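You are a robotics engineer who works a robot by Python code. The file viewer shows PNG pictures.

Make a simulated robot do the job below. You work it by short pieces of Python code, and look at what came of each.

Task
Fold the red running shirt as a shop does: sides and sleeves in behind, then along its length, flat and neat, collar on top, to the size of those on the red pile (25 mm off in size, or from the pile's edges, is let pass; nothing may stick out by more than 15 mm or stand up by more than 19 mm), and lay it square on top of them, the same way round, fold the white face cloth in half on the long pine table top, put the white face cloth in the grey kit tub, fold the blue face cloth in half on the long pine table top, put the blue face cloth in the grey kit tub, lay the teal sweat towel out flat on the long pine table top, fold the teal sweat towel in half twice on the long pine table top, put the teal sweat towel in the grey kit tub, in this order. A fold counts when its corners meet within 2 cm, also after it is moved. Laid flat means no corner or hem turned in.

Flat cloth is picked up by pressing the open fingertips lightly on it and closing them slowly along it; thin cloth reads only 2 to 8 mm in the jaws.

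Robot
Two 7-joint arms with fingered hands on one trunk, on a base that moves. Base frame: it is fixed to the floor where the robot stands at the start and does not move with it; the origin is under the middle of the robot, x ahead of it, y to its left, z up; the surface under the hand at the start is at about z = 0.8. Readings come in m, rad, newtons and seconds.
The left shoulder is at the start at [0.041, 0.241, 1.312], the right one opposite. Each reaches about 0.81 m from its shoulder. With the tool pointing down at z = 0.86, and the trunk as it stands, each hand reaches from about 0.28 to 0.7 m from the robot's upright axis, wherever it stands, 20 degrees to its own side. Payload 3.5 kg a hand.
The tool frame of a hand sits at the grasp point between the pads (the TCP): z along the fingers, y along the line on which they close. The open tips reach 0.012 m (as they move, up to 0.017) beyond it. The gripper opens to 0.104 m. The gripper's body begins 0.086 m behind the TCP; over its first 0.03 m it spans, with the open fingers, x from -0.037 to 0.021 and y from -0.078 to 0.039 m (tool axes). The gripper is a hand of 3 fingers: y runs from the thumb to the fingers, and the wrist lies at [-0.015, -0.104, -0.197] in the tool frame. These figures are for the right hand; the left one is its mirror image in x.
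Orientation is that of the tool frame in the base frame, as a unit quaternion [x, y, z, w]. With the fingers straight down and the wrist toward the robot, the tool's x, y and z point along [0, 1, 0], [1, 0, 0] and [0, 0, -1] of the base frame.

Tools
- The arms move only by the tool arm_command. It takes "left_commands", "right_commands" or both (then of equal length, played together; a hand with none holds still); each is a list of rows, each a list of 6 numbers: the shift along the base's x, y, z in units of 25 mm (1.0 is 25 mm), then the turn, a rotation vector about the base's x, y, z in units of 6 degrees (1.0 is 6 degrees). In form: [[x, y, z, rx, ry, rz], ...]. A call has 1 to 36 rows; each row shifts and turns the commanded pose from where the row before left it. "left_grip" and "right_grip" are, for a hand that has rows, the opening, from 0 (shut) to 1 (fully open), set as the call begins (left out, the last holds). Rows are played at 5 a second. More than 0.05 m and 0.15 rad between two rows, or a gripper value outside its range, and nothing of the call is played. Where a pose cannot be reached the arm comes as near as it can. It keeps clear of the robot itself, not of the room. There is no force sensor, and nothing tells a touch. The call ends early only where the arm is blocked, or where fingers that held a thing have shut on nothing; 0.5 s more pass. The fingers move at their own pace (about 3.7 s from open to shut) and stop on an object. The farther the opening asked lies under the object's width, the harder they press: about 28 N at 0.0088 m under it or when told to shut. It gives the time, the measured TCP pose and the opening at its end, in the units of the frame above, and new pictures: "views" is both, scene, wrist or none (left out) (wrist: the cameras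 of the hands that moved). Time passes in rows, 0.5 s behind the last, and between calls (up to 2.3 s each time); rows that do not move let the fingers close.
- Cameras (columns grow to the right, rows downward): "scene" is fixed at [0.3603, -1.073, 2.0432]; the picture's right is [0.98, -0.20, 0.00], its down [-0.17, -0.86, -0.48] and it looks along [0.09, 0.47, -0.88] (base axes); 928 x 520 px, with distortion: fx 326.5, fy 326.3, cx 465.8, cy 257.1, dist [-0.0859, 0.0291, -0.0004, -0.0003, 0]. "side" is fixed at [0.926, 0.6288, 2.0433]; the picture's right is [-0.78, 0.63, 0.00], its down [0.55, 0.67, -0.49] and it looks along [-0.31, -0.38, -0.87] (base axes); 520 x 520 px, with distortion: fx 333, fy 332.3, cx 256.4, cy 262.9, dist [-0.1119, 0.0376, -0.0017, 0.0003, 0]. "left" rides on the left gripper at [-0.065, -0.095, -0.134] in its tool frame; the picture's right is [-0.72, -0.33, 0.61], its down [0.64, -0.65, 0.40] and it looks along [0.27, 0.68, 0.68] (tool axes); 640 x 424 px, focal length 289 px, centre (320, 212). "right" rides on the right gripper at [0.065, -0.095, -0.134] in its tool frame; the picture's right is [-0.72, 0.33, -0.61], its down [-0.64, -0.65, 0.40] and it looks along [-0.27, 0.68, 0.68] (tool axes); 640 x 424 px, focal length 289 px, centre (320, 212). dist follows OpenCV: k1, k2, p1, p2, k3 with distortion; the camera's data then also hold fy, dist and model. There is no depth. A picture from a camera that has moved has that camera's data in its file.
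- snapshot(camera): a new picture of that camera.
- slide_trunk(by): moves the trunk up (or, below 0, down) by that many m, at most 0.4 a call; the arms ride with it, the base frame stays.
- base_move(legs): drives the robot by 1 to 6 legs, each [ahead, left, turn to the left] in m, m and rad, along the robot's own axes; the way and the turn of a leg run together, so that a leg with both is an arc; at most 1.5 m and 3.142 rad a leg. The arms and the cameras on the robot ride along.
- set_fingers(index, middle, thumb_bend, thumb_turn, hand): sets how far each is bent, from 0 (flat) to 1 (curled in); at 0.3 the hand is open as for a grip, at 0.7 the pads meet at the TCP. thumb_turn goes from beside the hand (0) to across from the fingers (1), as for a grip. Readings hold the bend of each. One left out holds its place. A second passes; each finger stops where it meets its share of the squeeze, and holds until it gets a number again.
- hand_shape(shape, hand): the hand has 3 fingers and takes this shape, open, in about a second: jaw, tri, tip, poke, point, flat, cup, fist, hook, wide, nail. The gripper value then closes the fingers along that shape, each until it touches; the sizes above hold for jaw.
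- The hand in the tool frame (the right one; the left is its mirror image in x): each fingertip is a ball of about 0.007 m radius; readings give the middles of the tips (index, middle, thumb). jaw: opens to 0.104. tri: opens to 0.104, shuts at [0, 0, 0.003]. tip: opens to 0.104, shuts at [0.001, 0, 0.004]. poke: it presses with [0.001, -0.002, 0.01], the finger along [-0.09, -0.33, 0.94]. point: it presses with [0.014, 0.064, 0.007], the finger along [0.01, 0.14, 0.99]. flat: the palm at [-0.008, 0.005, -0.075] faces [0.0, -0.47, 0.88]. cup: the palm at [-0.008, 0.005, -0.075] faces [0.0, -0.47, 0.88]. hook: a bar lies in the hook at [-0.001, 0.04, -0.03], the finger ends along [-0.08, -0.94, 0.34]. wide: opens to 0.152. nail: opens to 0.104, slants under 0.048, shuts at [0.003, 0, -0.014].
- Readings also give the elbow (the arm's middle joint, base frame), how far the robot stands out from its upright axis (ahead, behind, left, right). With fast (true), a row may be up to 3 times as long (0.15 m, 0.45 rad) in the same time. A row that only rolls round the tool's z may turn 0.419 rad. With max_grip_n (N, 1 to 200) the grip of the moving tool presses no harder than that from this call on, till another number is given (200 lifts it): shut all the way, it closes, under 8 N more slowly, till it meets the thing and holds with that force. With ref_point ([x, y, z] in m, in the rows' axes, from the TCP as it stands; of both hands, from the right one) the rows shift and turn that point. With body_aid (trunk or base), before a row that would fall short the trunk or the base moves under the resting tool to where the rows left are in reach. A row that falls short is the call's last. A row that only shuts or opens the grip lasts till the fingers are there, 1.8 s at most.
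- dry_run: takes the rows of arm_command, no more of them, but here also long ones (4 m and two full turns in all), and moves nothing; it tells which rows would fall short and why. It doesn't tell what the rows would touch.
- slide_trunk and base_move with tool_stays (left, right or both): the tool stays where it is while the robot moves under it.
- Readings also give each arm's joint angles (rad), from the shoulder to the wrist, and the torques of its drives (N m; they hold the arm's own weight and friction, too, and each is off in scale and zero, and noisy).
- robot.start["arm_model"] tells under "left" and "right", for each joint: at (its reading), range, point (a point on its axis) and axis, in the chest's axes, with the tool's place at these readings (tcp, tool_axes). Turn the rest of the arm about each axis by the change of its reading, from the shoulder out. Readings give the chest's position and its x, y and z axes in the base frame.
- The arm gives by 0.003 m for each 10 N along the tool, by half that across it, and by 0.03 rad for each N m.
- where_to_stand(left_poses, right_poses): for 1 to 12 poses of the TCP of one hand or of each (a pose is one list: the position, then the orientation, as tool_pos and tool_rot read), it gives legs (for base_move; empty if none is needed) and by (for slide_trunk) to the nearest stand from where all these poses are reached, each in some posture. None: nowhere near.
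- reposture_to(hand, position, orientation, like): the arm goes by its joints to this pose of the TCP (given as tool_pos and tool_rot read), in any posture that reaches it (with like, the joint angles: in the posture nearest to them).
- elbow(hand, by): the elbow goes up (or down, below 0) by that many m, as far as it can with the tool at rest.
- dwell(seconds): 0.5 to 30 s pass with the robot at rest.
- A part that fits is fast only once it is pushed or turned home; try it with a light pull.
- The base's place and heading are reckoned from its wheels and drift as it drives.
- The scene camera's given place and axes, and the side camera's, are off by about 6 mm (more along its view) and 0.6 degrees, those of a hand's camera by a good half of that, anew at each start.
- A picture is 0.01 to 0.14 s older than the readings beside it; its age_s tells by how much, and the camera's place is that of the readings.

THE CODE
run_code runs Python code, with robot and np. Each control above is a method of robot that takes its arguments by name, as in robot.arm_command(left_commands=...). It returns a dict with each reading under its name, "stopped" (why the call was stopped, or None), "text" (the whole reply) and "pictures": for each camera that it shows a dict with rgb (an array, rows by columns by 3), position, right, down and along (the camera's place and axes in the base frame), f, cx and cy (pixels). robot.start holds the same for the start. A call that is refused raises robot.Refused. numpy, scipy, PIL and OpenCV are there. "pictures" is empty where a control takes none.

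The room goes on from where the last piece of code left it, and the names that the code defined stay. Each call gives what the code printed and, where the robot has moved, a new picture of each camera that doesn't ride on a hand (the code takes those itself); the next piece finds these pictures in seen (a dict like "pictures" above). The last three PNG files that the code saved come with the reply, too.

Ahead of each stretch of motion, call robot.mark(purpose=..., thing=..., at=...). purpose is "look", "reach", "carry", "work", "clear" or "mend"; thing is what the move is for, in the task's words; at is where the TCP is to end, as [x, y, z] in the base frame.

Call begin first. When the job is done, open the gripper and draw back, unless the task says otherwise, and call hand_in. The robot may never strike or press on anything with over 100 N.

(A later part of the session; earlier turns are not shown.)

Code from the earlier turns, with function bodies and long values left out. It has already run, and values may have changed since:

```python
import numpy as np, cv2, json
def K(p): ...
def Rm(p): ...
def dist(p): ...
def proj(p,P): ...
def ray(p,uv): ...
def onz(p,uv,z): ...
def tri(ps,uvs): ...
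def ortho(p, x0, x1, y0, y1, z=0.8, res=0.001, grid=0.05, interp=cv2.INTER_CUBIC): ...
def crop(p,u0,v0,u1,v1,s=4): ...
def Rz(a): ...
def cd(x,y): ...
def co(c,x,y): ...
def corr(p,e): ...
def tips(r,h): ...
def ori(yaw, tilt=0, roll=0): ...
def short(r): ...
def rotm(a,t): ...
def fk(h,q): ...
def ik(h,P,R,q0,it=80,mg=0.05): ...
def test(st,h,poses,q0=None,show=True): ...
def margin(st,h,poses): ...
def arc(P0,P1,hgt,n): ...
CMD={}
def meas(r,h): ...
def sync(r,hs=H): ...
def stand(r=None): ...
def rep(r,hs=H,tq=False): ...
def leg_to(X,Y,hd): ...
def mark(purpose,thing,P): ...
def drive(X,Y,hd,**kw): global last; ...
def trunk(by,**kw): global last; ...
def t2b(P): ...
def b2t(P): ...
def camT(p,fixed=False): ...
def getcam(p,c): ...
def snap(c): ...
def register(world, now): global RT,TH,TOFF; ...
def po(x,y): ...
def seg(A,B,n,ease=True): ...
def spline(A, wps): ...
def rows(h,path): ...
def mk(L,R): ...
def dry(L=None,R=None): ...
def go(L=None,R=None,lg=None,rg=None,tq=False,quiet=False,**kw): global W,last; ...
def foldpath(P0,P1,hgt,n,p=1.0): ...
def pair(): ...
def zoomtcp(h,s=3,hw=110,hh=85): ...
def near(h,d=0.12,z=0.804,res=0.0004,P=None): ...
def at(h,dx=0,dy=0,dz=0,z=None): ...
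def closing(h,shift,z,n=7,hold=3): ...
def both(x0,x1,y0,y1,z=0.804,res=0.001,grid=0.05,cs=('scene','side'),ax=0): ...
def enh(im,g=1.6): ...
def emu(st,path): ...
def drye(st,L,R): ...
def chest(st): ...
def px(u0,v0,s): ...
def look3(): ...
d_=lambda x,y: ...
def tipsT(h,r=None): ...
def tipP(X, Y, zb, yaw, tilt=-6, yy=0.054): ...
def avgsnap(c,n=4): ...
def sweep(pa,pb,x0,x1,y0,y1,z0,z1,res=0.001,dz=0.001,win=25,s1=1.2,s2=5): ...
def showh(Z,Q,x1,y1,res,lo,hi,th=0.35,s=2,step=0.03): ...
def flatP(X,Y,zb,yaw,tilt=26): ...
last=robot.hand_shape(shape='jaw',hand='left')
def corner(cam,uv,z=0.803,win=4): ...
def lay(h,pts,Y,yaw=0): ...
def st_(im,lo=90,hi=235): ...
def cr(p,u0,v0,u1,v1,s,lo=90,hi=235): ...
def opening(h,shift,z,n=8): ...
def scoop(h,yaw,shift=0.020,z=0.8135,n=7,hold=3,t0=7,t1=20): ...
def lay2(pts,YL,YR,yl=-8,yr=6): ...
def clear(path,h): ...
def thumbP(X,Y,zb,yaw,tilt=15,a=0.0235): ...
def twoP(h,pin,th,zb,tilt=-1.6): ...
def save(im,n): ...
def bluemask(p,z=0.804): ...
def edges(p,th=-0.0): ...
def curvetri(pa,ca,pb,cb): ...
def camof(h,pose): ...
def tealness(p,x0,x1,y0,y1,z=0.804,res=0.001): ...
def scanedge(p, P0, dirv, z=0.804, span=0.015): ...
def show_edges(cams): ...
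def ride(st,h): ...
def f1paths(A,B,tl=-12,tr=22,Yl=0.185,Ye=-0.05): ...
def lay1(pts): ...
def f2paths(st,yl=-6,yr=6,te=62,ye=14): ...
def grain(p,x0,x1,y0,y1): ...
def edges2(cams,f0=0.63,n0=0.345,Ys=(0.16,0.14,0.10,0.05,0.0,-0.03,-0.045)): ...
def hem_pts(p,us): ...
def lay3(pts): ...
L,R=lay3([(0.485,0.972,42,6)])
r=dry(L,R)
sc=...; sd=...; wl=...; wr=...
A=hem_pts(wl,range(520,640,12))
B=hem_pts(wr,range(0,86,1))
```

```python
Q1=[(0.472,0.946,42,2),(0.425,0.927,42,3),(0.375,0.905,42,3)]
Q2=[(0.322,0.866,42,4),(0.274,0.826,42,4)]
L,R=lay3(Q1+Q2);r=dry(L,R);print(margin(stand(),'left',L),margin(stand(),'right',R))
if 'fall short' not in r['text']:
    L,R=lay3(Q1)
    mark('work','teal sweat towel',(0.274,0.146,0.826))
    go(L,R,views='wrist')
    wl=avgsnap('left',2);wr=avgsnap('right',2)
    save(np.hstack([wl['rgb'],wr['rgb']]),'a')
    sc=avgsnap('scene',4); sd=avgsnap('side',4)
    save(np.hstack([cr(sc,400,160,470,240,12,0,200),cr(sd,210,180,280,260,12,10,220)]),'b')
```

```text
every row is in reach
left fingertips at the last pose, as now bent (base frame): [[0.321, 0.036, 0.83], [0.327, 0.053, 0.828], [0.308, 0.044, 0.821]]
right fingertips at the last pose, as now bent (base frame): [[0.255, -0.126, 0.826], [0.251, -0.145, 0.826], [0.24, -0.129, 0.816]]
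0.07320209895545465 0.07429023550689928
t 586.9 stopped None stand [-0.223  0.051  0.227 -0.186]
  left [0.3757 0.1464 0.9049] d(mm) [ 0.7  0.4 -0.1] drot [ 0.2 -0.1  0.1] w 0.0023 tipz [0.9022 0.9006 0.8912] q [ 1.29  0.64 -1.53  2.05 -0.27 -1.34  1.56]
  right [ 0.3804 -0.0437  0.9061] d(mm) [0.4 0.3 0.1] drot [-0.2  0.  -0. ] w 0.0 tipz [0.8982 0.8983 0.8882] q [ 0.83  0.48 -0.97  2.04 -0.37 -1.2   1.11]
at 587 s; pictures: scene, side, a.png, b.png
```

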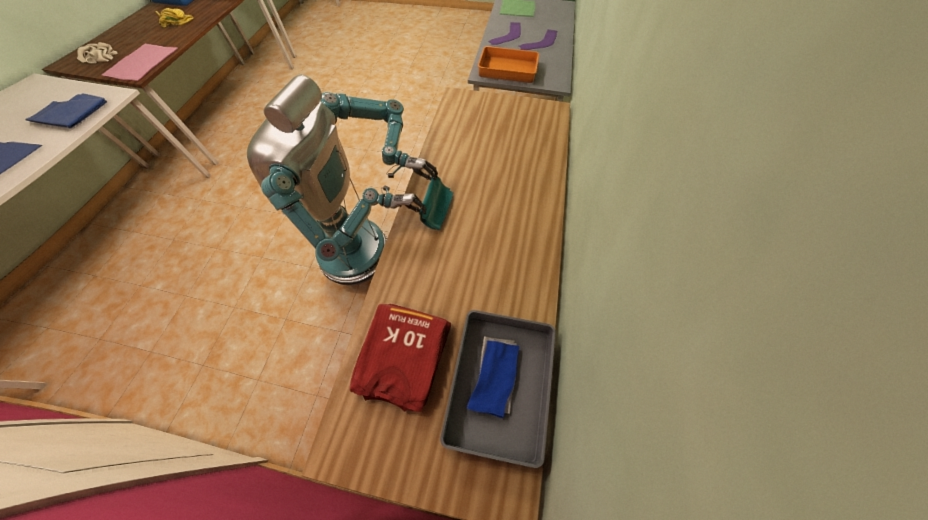

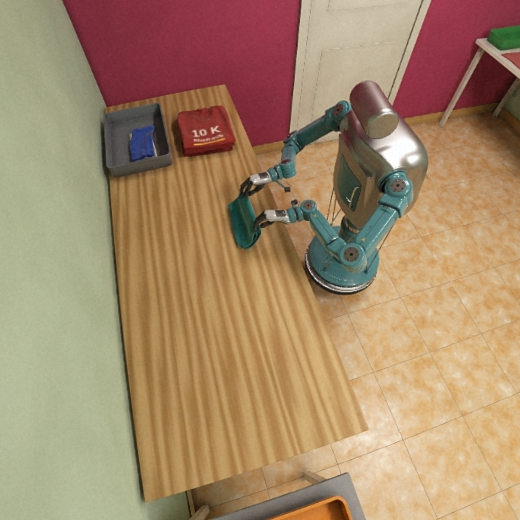

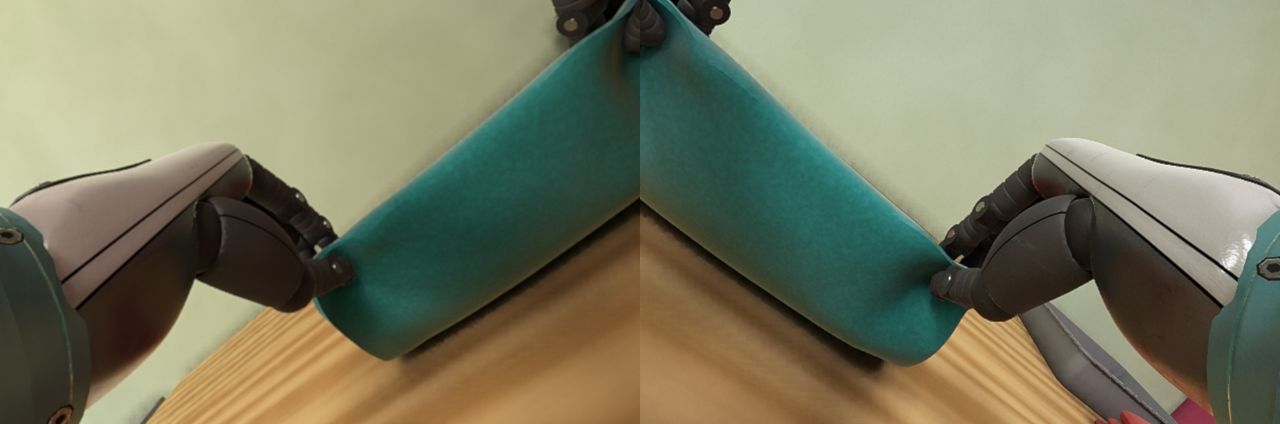

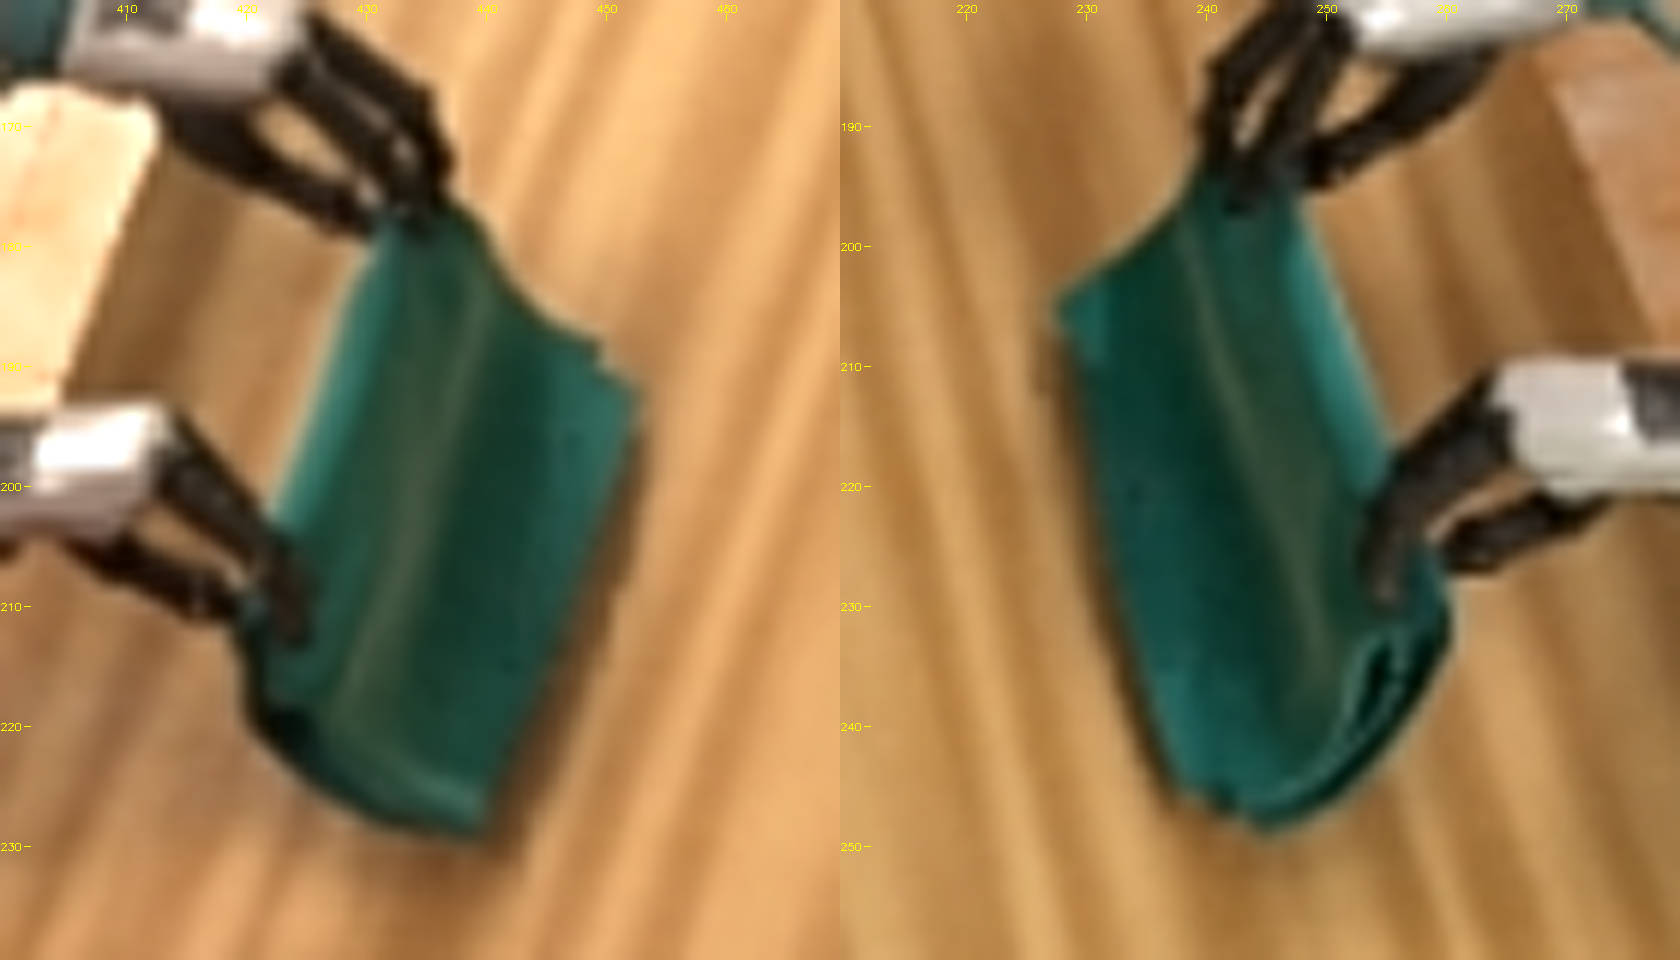

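```python
Q2=[(0.335,0.866,44,3),(0.298,0.832,46,3),(0.274,0.824,47,3)]
L,R=lay3(Q2);r=dry(L,R)
if 'fall short' not in r['text']:
    go(L,R,views='wrist')
    wl=avgsnap('left',2);wr=avgsnap('right',2)
    save(np.hstack([wl['rgb'],wr['rgb']]),'a')
    sc=avgsnap('scene',5); sd=avgsnap('side',5)
    save(np.hstack([cr(sc,385,165,455,245,12,0,200),cr(sd,225,180,295,260,12,10,220)]),'b')
    save(np.hstack([ortho(sc,0.18,0.48,-0.13,0.22,z=0.812,res=0.0004),ortho(sd,0.18,0.48,-0.13,0.22,z=0.812,res=0.0004)]),'c')
```

```text
every row is in reach
left fingertips at the last pose, as now bent (base frame): [[0.32, 0.036, 0.829], [0.327, 0.053, 0.827], [0.309, 0.044, 0.818]]
right fingertips at the last pose, as now bent (base frame): [[0.255, -0.126, 0.824], [0.251, -0.145, 0.824], [0.241, -0.129, 0.813]]
t 589.6 stopped None stand [-0.223  0.051  0.227 -0.186]
  left [0.2748 0.1461 0.8245] d(mm) [0.8 0.1 0.5] drot [ 0.   0.2 -0. ] w 0.0023 tipz [0.8227 0.821  0.8105] q [ 1.03  0.65 -1.74  2.14 -0.74 -1.53  1.71]
  right [ 0.279  -0.0433  0.8256] d(mm) [-0.   0.7  0.6] drot [ 0.1 -0.1  0.1] w 0.0 tipz [0.8184 0.8184 0.807 ] q [ 0.49  0.57 -1.13  2.13 -0.9  -1.18  1.38]
at 590 s; pictures: scene, side, a.png, b.png, c.png
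```

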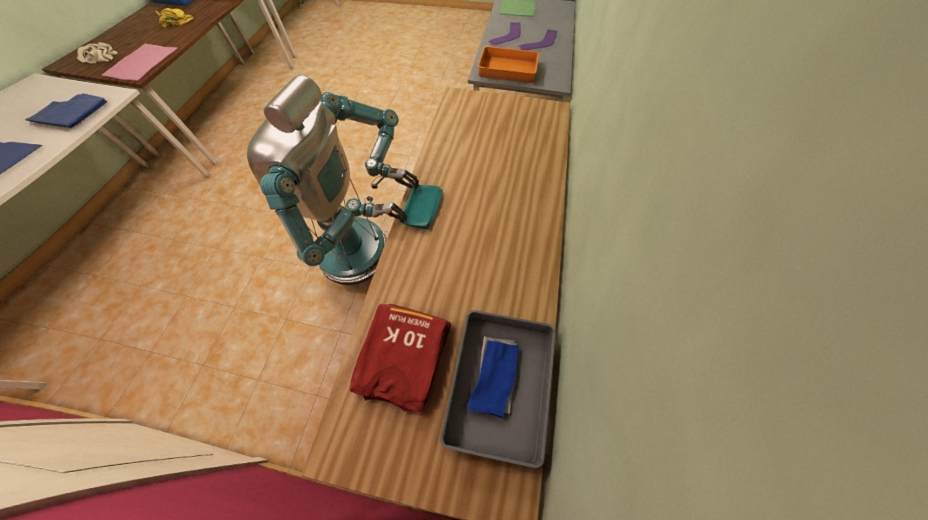

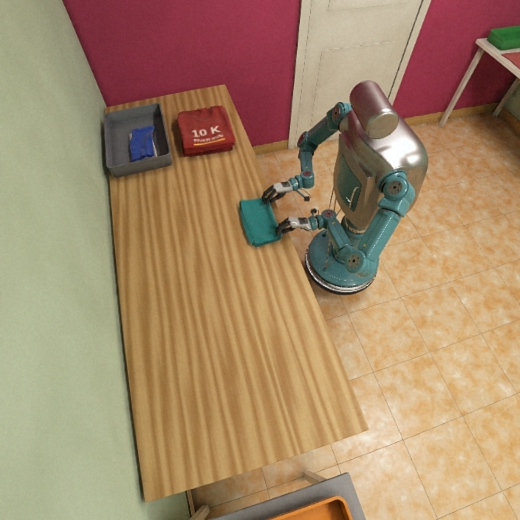

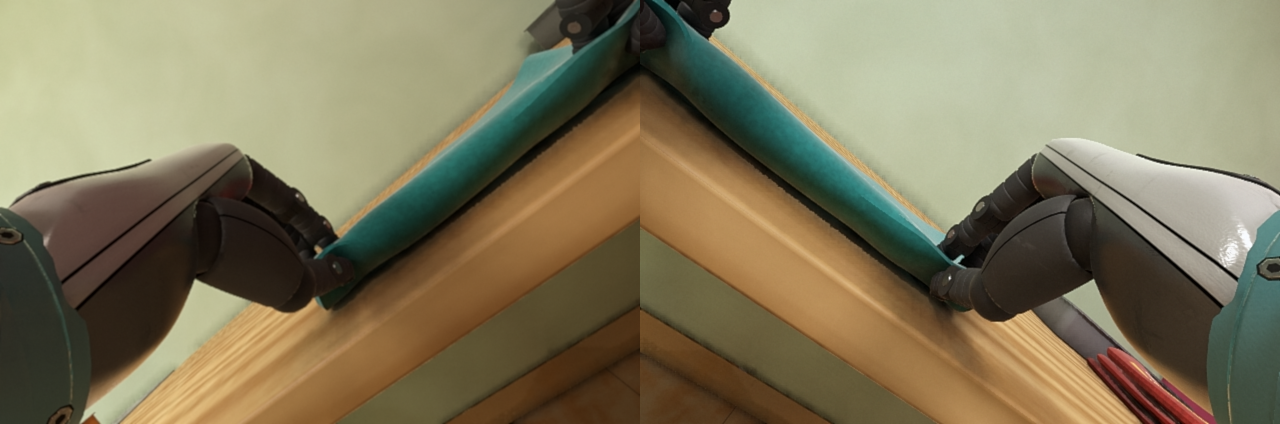

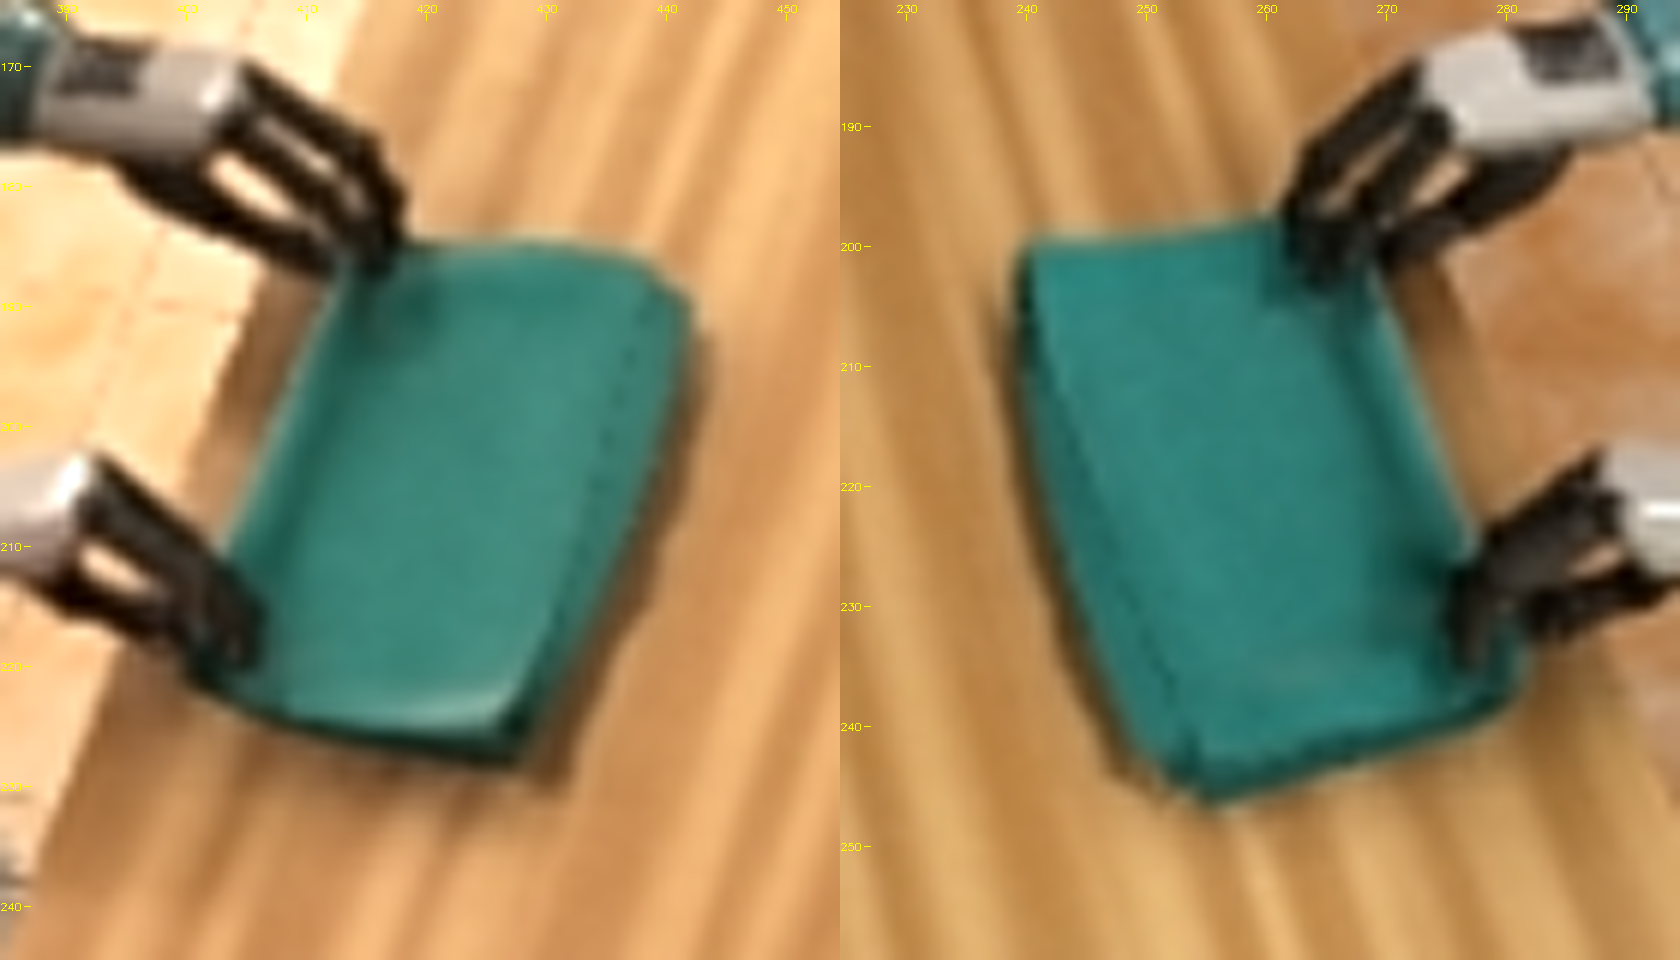

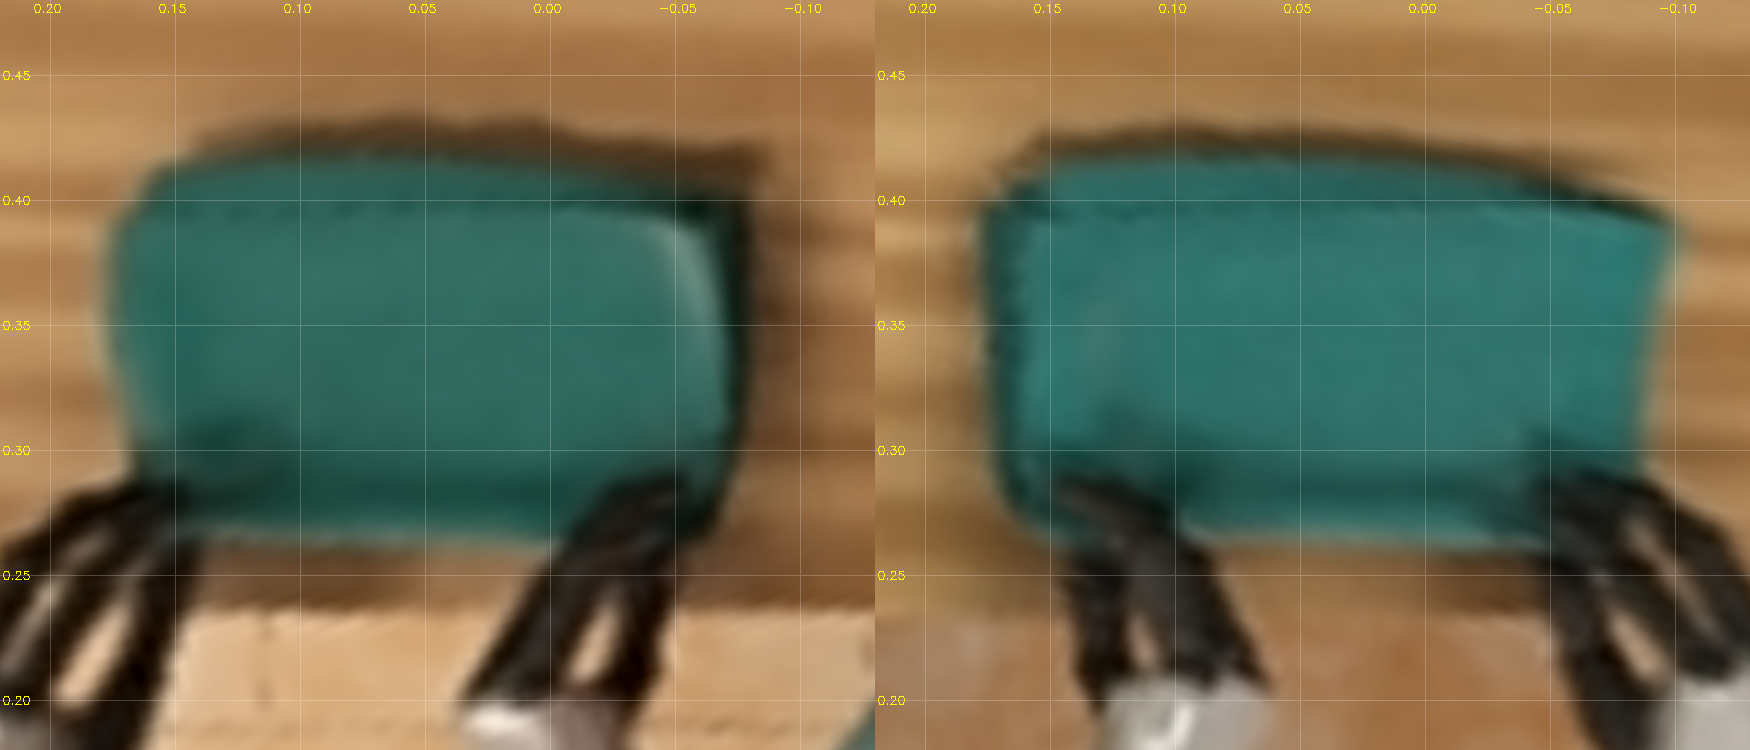

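```python
sc=avgsnap('scene',12); sd=avgsnap('side',12)
def sharp(p,k=1.2,s=1.0):
    q=dict(p);im=p['rgb'].astype(np.float32);q['rgb']=im+k*(im-cv2.GaussianBlur(im,(0,0),s));return q
save(np.hstack([cr(sharp(sd),240,226,270,252,30,0,170),cr(sharp(sc),422,176,452,202,30,0,190)]),'a')
save(np.hstack([cr(sharp(sd),232,190,262,216,30,0,170),cr(sharp(sc),412,210,442,236,30,0,190)]),'b')
```

```text
at 590 s; pictures: a.png, b.png
```

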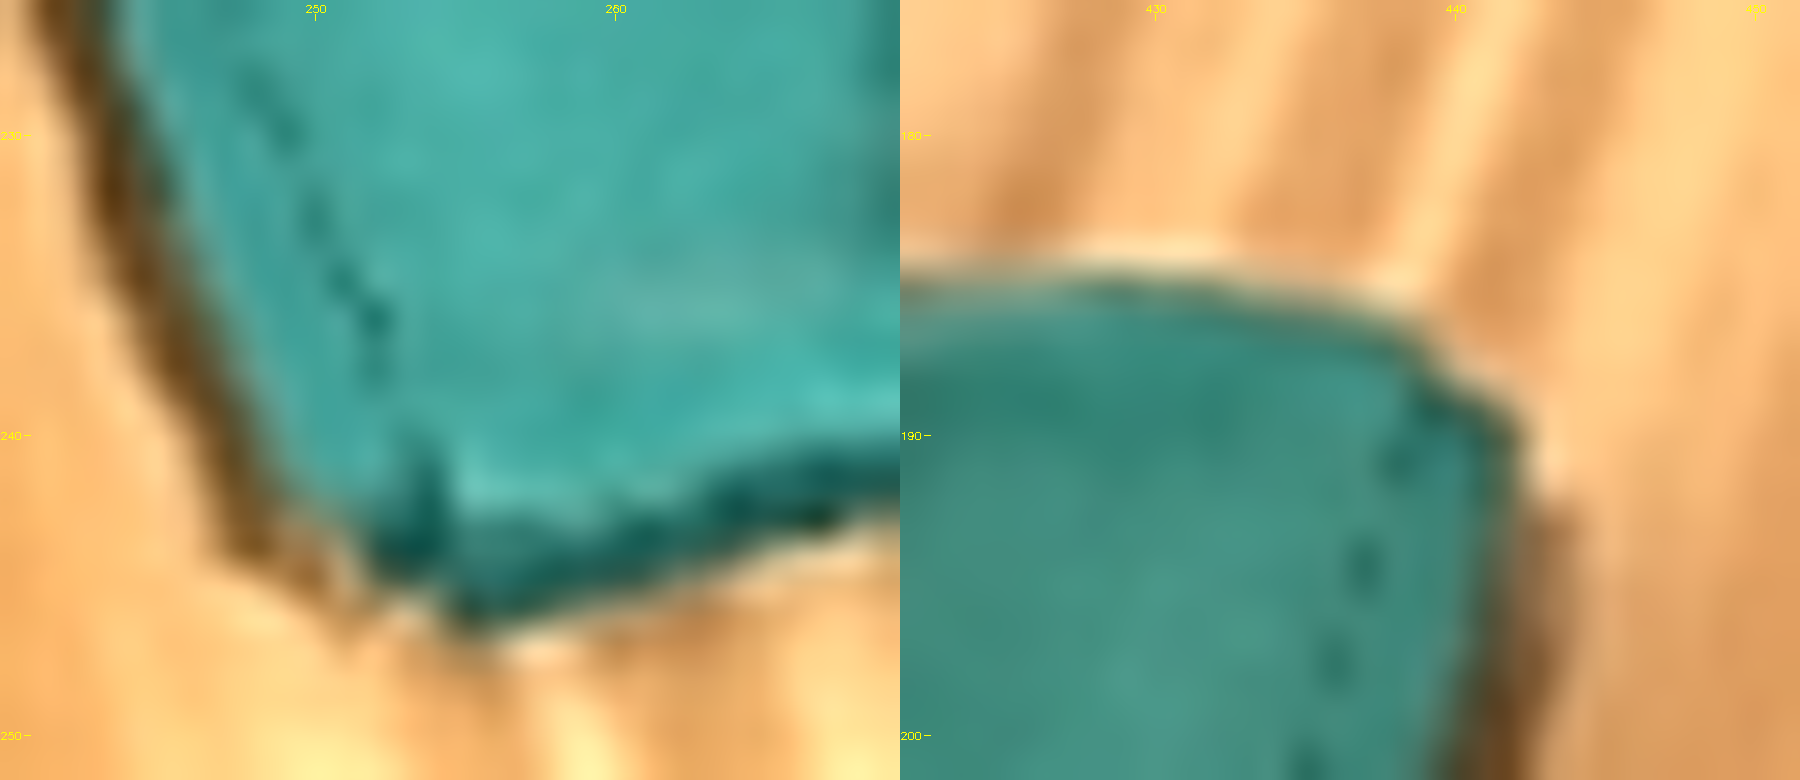

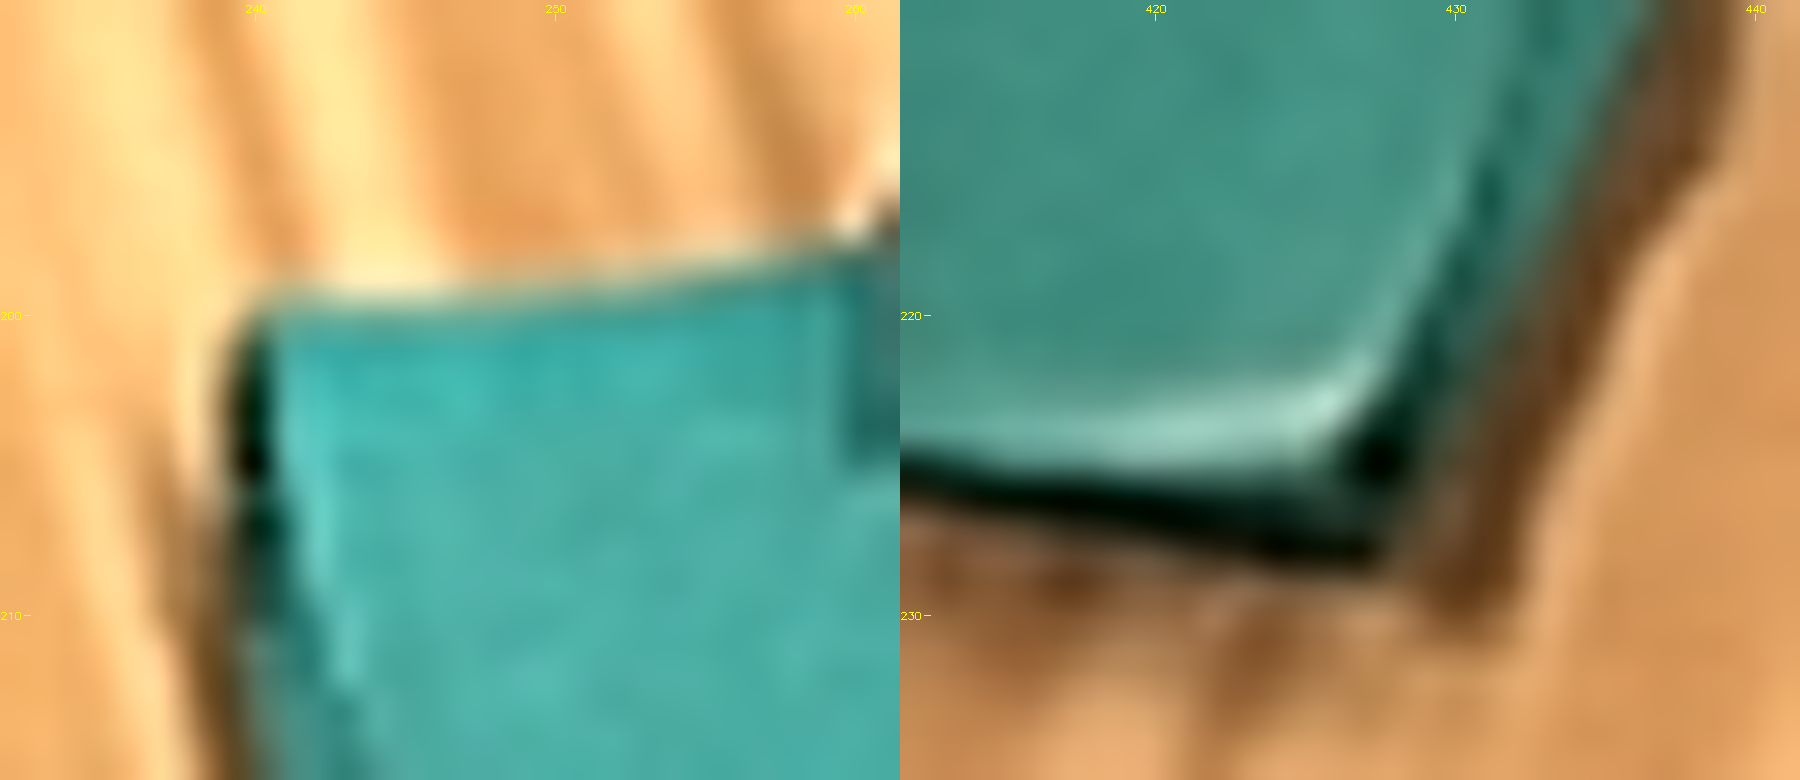

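```python
print('top (outer far)',tri([sd,sc],[(254.4,242.8),(438.8,186.5)]))
print('inner far',tri([sd,sc],[(249.6,242.5),(442.4,189.5)]))
print('inner near',np.round(onz(sd,(252.2,244.9),0.807),4))
print('outer near',np.round(onz(sd,(255.2,246.8),0.803),4))
print('right top',tri([sd,sc],[(240.3,199.6),(425.7,225)]))
print('right bottom',np.round(onz(sc,(428,228.7),0.805),4))
for uv in [(249.9,232.5),(252,236.3)]: print(np.round(onz(sd,uv,0.814),4))
for uv in [(437,194.3),(436,197.5)]: print(np.round(onz(sc,uv,0.814),4))
print(sd['position'],sc['position'])
```

```text
top (outer far) (array([0.3953, 0.1643, 0.8239]), [0.0003, 0.0003])
inner far (array([0.4149, 0.1536, 0.8187]), [0.0004, 0.0004])
inner near [[0.4051 0.1615 0.807 ]]
outer near [[0.3945 0.1724 0.803 ]]
right top (array([ 0.395 , -0.0778,  0.8395]), [0.0013, 0.0013])
right bottom [[ 0.402  -0.0734  0.805 ]]
[[0.3977 0.0991 0.814 ]]
[[0.3944 0.1217 0.814 ]]
[[0.3956 0.123  0.814 ]]
[[0.3957 0.1029 0.814 ]]
[0.6101 0.9367 2.0419] [ 0.7442 -0.8516  2.0441]
at 590 s; pictures: none, as the robot has not moved
```

```python
print(last['left_fingertips'],last['right_fingertips'])
wl=avgsnap('left',3);wr=avgsnap('right',3)
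def pair(pts,YL=0.146,YR=-0.044,dX=0.005,yl=-4,yr=4,A=None,B=None):
    L=spline(A or CMD['left'],[(np.array([X,YL,z]),ori(yl,t),n) for X,z,t,n in pts])
    R=spline(B or CMD['right'],[(np.array([X+dX,YR,z+0.001]),ori(yr,t),n) for X,z,t,n in pts])
    return L,R
FL=[(0.235,0.824,50,2),(0.207,0.816,54,2),(0.225,0.845,32,4),(0.225,0.90,5,4),(0.195,0.955,-12,4),(0.195,0.915,-12,3),(0.245,0.895,-14,3),(0.30,0.86,-16,3),(0.335,0.84,-18,3)]
L,R=pair(FL);r=dry(L,R);print([round(float(margin(stand(),'left',[p])),3) for p in L])
# where is the table's edge for the hand cameras
save(np.hstack([ortho(wl,0.17,0.33,-0.05,0.2,z=0.801,res=0.0003,grid=0.01),ortho(wr,0.17,0.33,-0.1,0.15,z=0.801,res=0.0003,grid=0.01)]),'a')
print(wl['position'],wr['position'])
```

```text
[[-0.0069, 0.0114, 0.0045], [0.0114, 0.0091, 0.0046], [-0.005, -0.0077, 0.002]] [[0.0067, 0.0046, 0.0053], [-0.0126, 0.0048, 0.0055], [0.0003, -0.0131, 0.0029]]
every row is in reach
left fingertips at the last pose, as now bent (base frame): [[0.375, 0.015, 0.832], [0.381, 0.032, 0.832], [0.361, 0.023, 0.84]]
right fingertips at the last pose, as now bent (base frame): [[0.308, -0.148, 0.835], [0.303, -0.166, 0.833], [0.291, -0.15, 0.842]]
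[0.078, 0.069, 0.07, 0.075, 0.058, 0.042, 0.028, 0.017, 0.009, 0.007, 0.013, 0.026, 0.033, 0.037, 0.044, 0.056, 0.055, 0.053, 0.052, 0.063, 0.084, 0.106, 0.126, 0.148, 0.161, 0.143, 0.126, 0.118]
[0.1053 0.0932 0.8473] [0.1138 0.0093 0.8473]
at 590 s; pictures: scene, side, a.png
```

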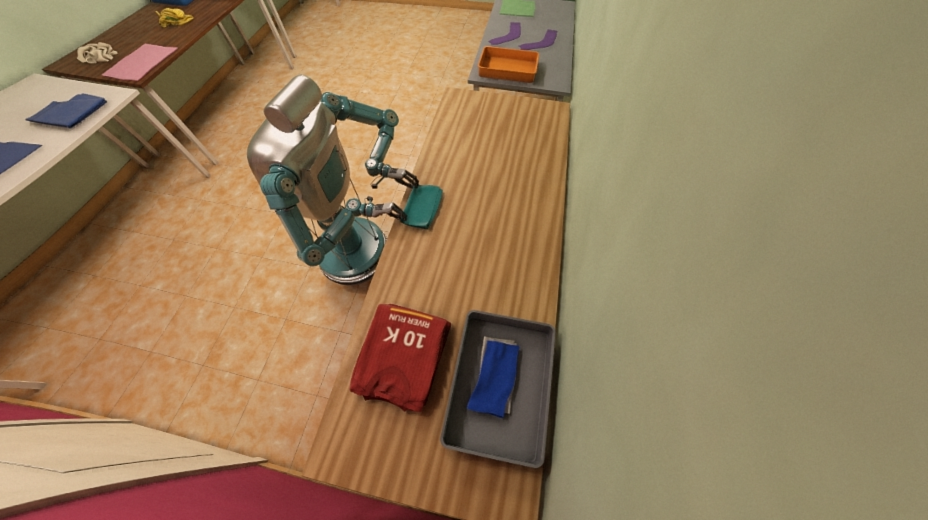

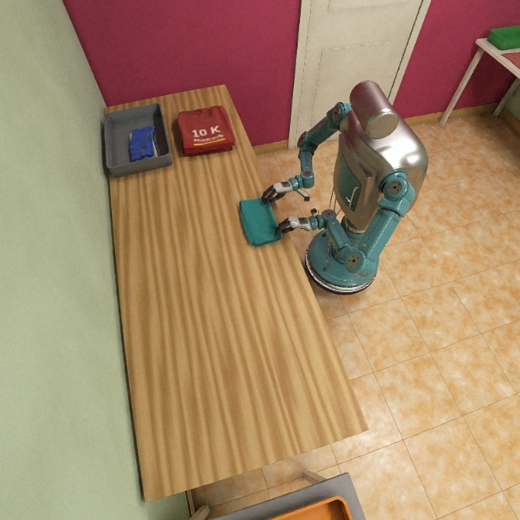

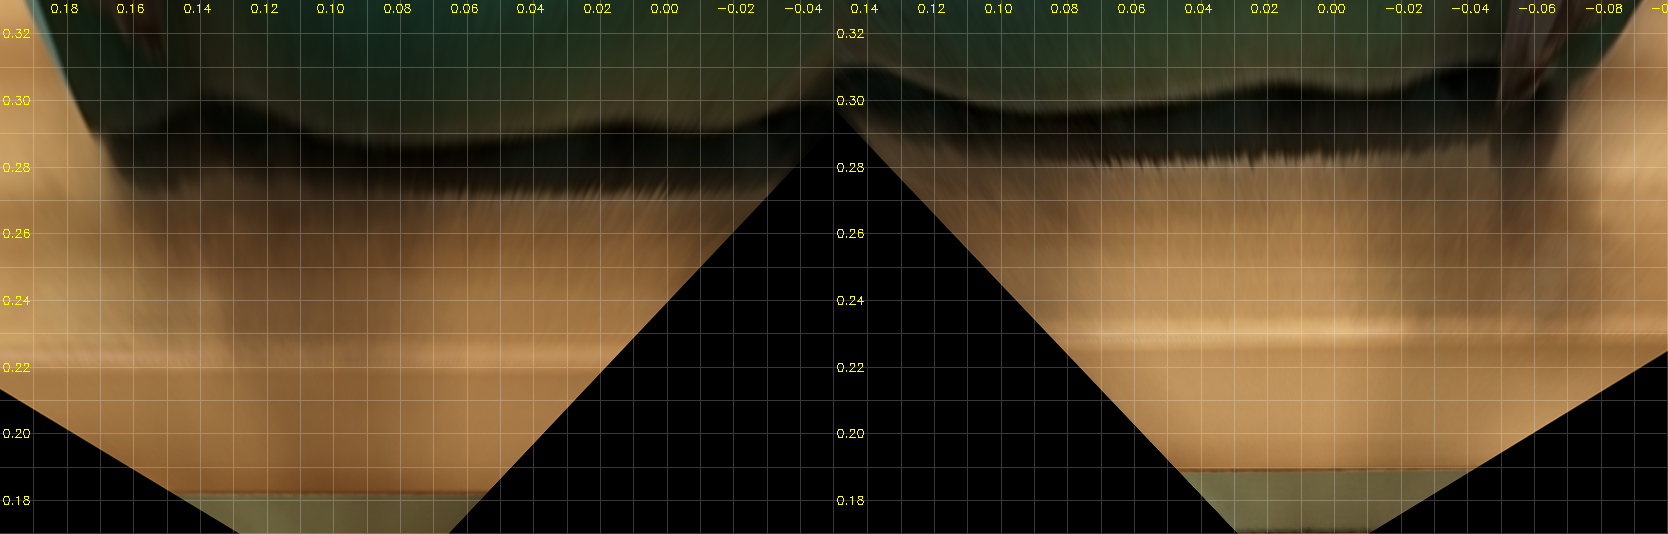

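```python
L,R=pair([(0.278,0.865,28,4),(0.255,0.925,4,4),(0.215,0.958,-10,3),(0.192,0.955,-13,2)])
r=dry(L,R);print(min(margin(stand(),'left',L),margin(stand(),'right',R)))
if 'fall short' not in r['text']:
    mark('mend','teal sweat towel',L[-1][0])
    go(L,R,views='wrist')
    wl=avgsnap('left',2);wr=avgsnap('right',2)
    save(np.hstack([wl['rgb'],wr['rgb']]),'a')
    sc=avgsnap('scene',5); sd=avgsnap('side',5)
    save(np.hstack([cr(sc,355,150,425,230,12,0,220),cr(sd,260,170,330,250,12,10,220)]),'b')
```

```text
every row is in reach
left fingertips at the last pose, as now bent (base frame): [[0.243, 0.067, 0.948], [0.249, 0.084, 0.948], [0.228, 0.077, 0.955]]
right fingertips at the last pose, as now bent (base frame): [[0.176, -0.095, 0.95], [0.171, -0.113, 0.949], [0.158, -0.096, 0.956]]
0.04154679238128711
t 592.6 stopped None stand [-0.223  0.051  0.227 -0.185]
  left [0.193  0.1461 0.9554] d(mm) [1.  0.1 0.4] drot [ 0.1 -0.1  0. ] w 0.0016 tipz [0.9409 0.9434 0.9488] q [ 1.67  0.6  -1.29  2.26  1.22 -1.79  1.49]
  right [ 0.1975 -0.0436  0.9563] d(mm) [0.5 0.4 0.3] drot [ 0.1  0.1 -0.4] w 0.0 tipz [0.9452 0.9437 0.9495] q [ 1.43  0.49 -1.03  2.24  1.09 -2.01  1.39]
at 596 s; pictures: scene, side, a.png, b.png
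```

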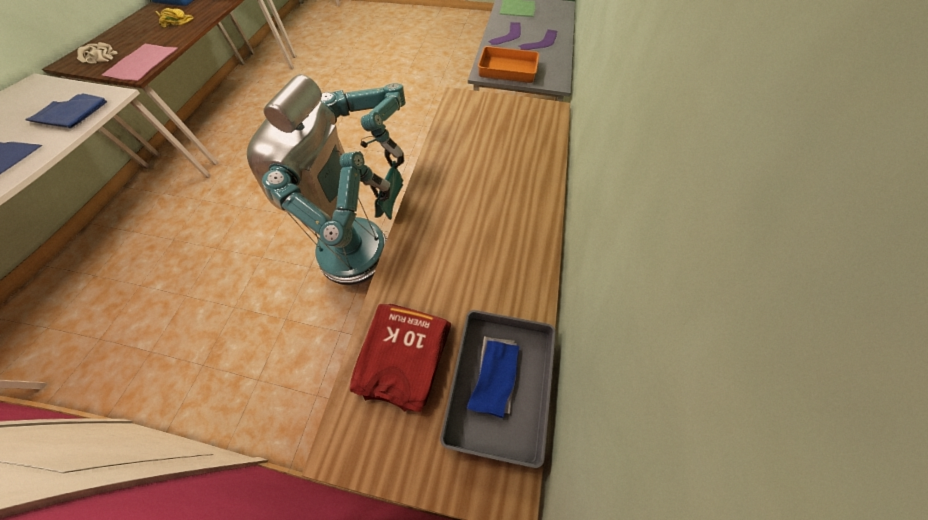

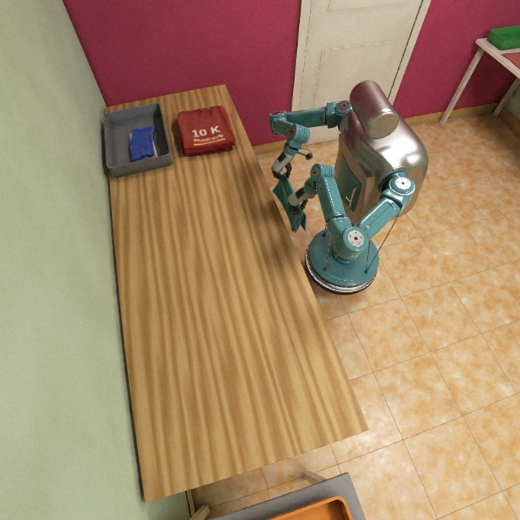

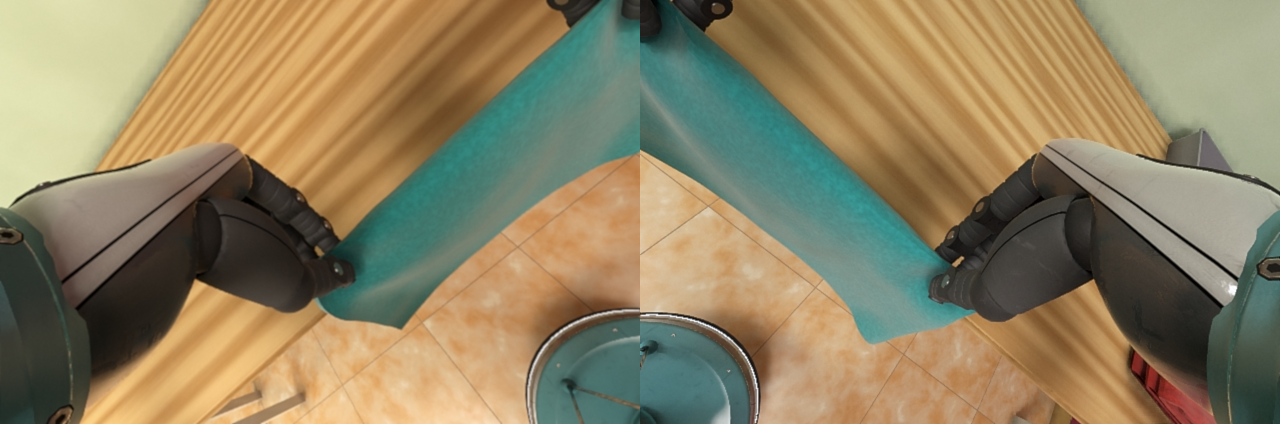

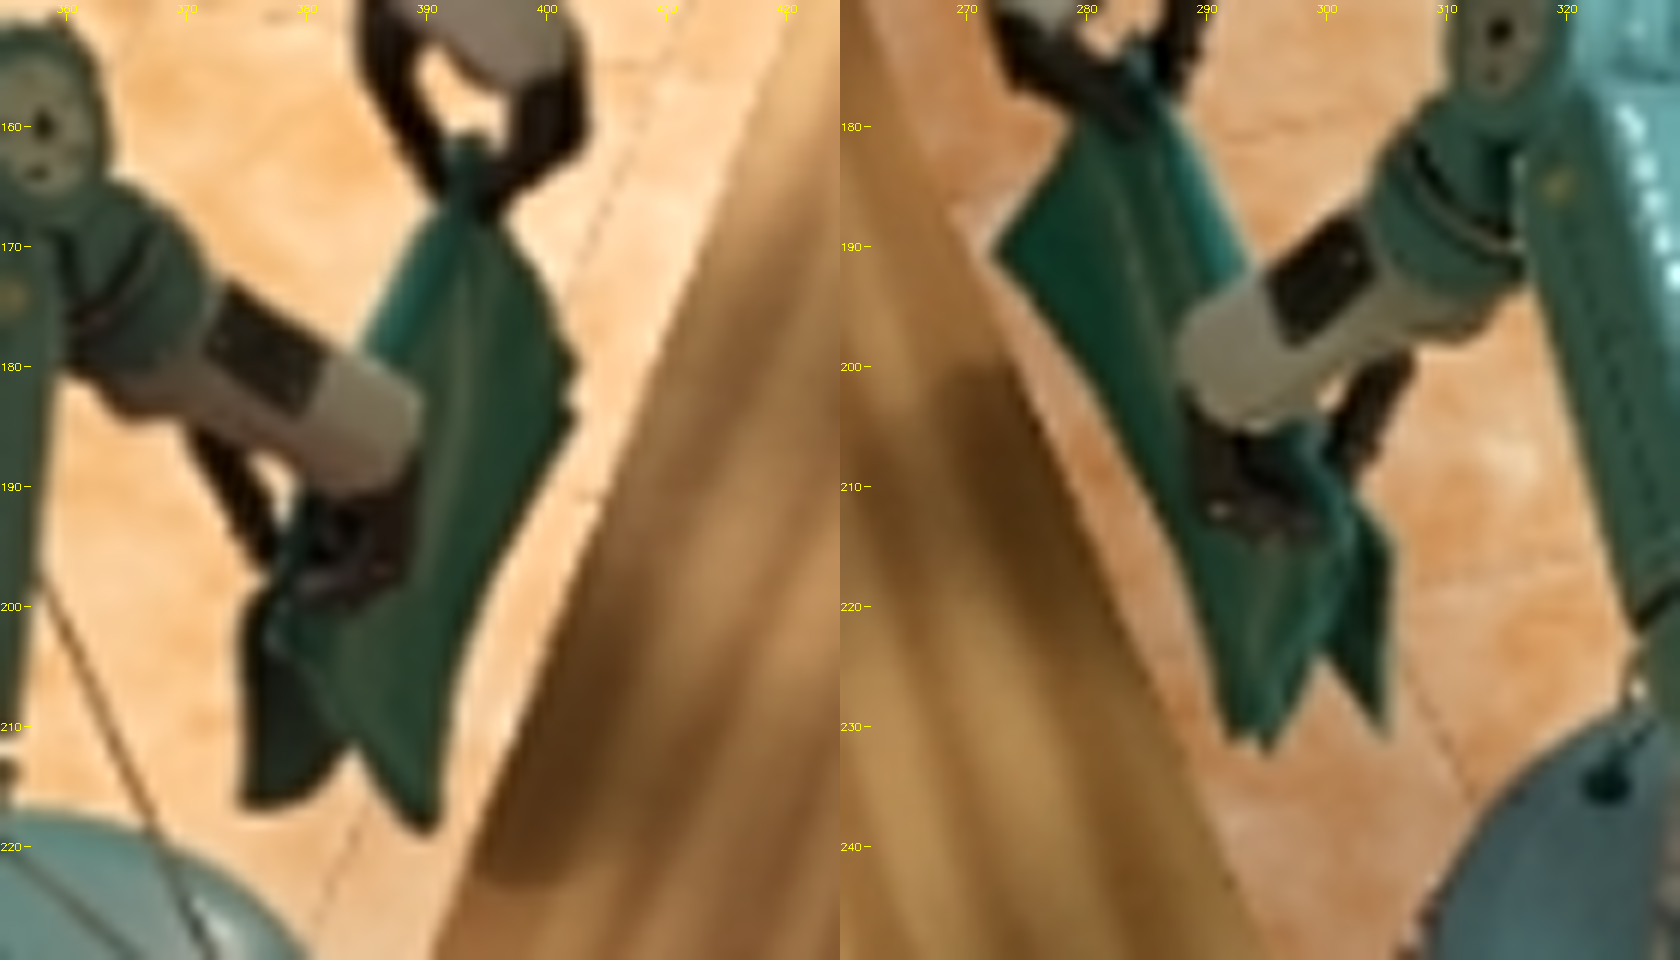

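```python
fr=tri([sc,sd],[(390,219),(272,190.5)]);print('far-right',fr)
print('far-left outer',tri([sc,sd],[(402.7,179.5),(295,232.5)]),'inner',tri([sc,sd],[(402.7,184.5),(292,231.5)]))
print('near-left',tri([wl,sd],[(402,329),(305,231.5)]),'near-right',tri([wr,sc],[(231,344),(374.5,217)]))
print(last['left_fingertips'])
```

```text
far-right (array([ 0.2341, -0.0834,  0.8478]), [0.0021, 0.0021])
far-left outer (array([0.2101, 0.1681, 0.8313]), [0.0009, 0.0009]) inner (array([0.2147, 0.149 , 0.8162]), [0.0005, 0.0005])
near-left (array([0.1579, 0.1708, 0.8218]), [0.0034, 0.0034]) near-right (array([ 0.1474, -0.0708,  0.8241]), [0.0005, 0.0005])
[[-0.0068, 0.0105, 0.0053], [0.0108, 0.0062, 0.0037], [-0.0042, -0.0085, 0.0015]]
at 596 s; pictures: none, as the robot has not moved
```

```python
L,R=pair([(0.180,0.902,-14,4),(0.235,0.888,-16,4),(0.285,0.858,-19,3),(0.322,0.838,-22,3)])
r=dry(L,R);print(min(margin(stand(),'left',L),margin(stand(),'right',R)))
if 'fall short' not in r['text']:
    mark('mend','teal sweat towel',L[-1][0])
    go(L,R,views='wrist')
    wl=avgsnap('left',2);wr=avgsnap('right',2)
    save(np.hstack([wl['rgb'],wr['rgb']]),'a')
    sc=avgsnap('scene',8); sd=avgsnap('side',8)
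    save(np.hstack([cr(sc,370,160,440,240,12,0,220),cr(sd,245,175,315,255,12,10,220)]),'b')
    save(np.hstack([ortho(sc,0.13,0.40,-0.13,0.22,z=0.808,res=0.0004),ortho(sd,0.13,0.40,-0.13,0.22,z=0.808,res=0.0004)]),'c')
```

```text
every row is in reach
left fingertips at the last pose, as now bent (base frame): [[0.362, 0.02, 0.83], [0.367, 0.038, 0.832], [0.349, 0.029, 0.839]]
right fingertips at the last pose, as now bent (base frame): [[0.295, -0.142, 0.834], [0.289, -0.16, 0.833], [0.278, -0.145, 0.842]]
0.045947930818258764
t 599.1 stopped None stand [-0.223  0.051  0.227 -0.187]
  left [0.3227 0.1463 0.8379] d(mm) [ 0.7  0.3 -0.1] drot [ 0.2  0.  -0.2] w 0.0016 tipz [0.8233 0.8252 0.8327] q [ 1.55  0.45 -1.45  1.55  1.14 -1.45  1.02]
  right [ 0.3276 -0.0435  0.8392] d(mm) [0.6 0.5 0.2] drot [-0.2  0.2 -0.2] w 0.0 tipz [0.8278 0.8267 0.8355] q [ 1.46  0.42 -1.31  1.52  1.06 -1.54  0.98]
at 599 s; pictures: scene, side, a.png, b.png, c.png
```

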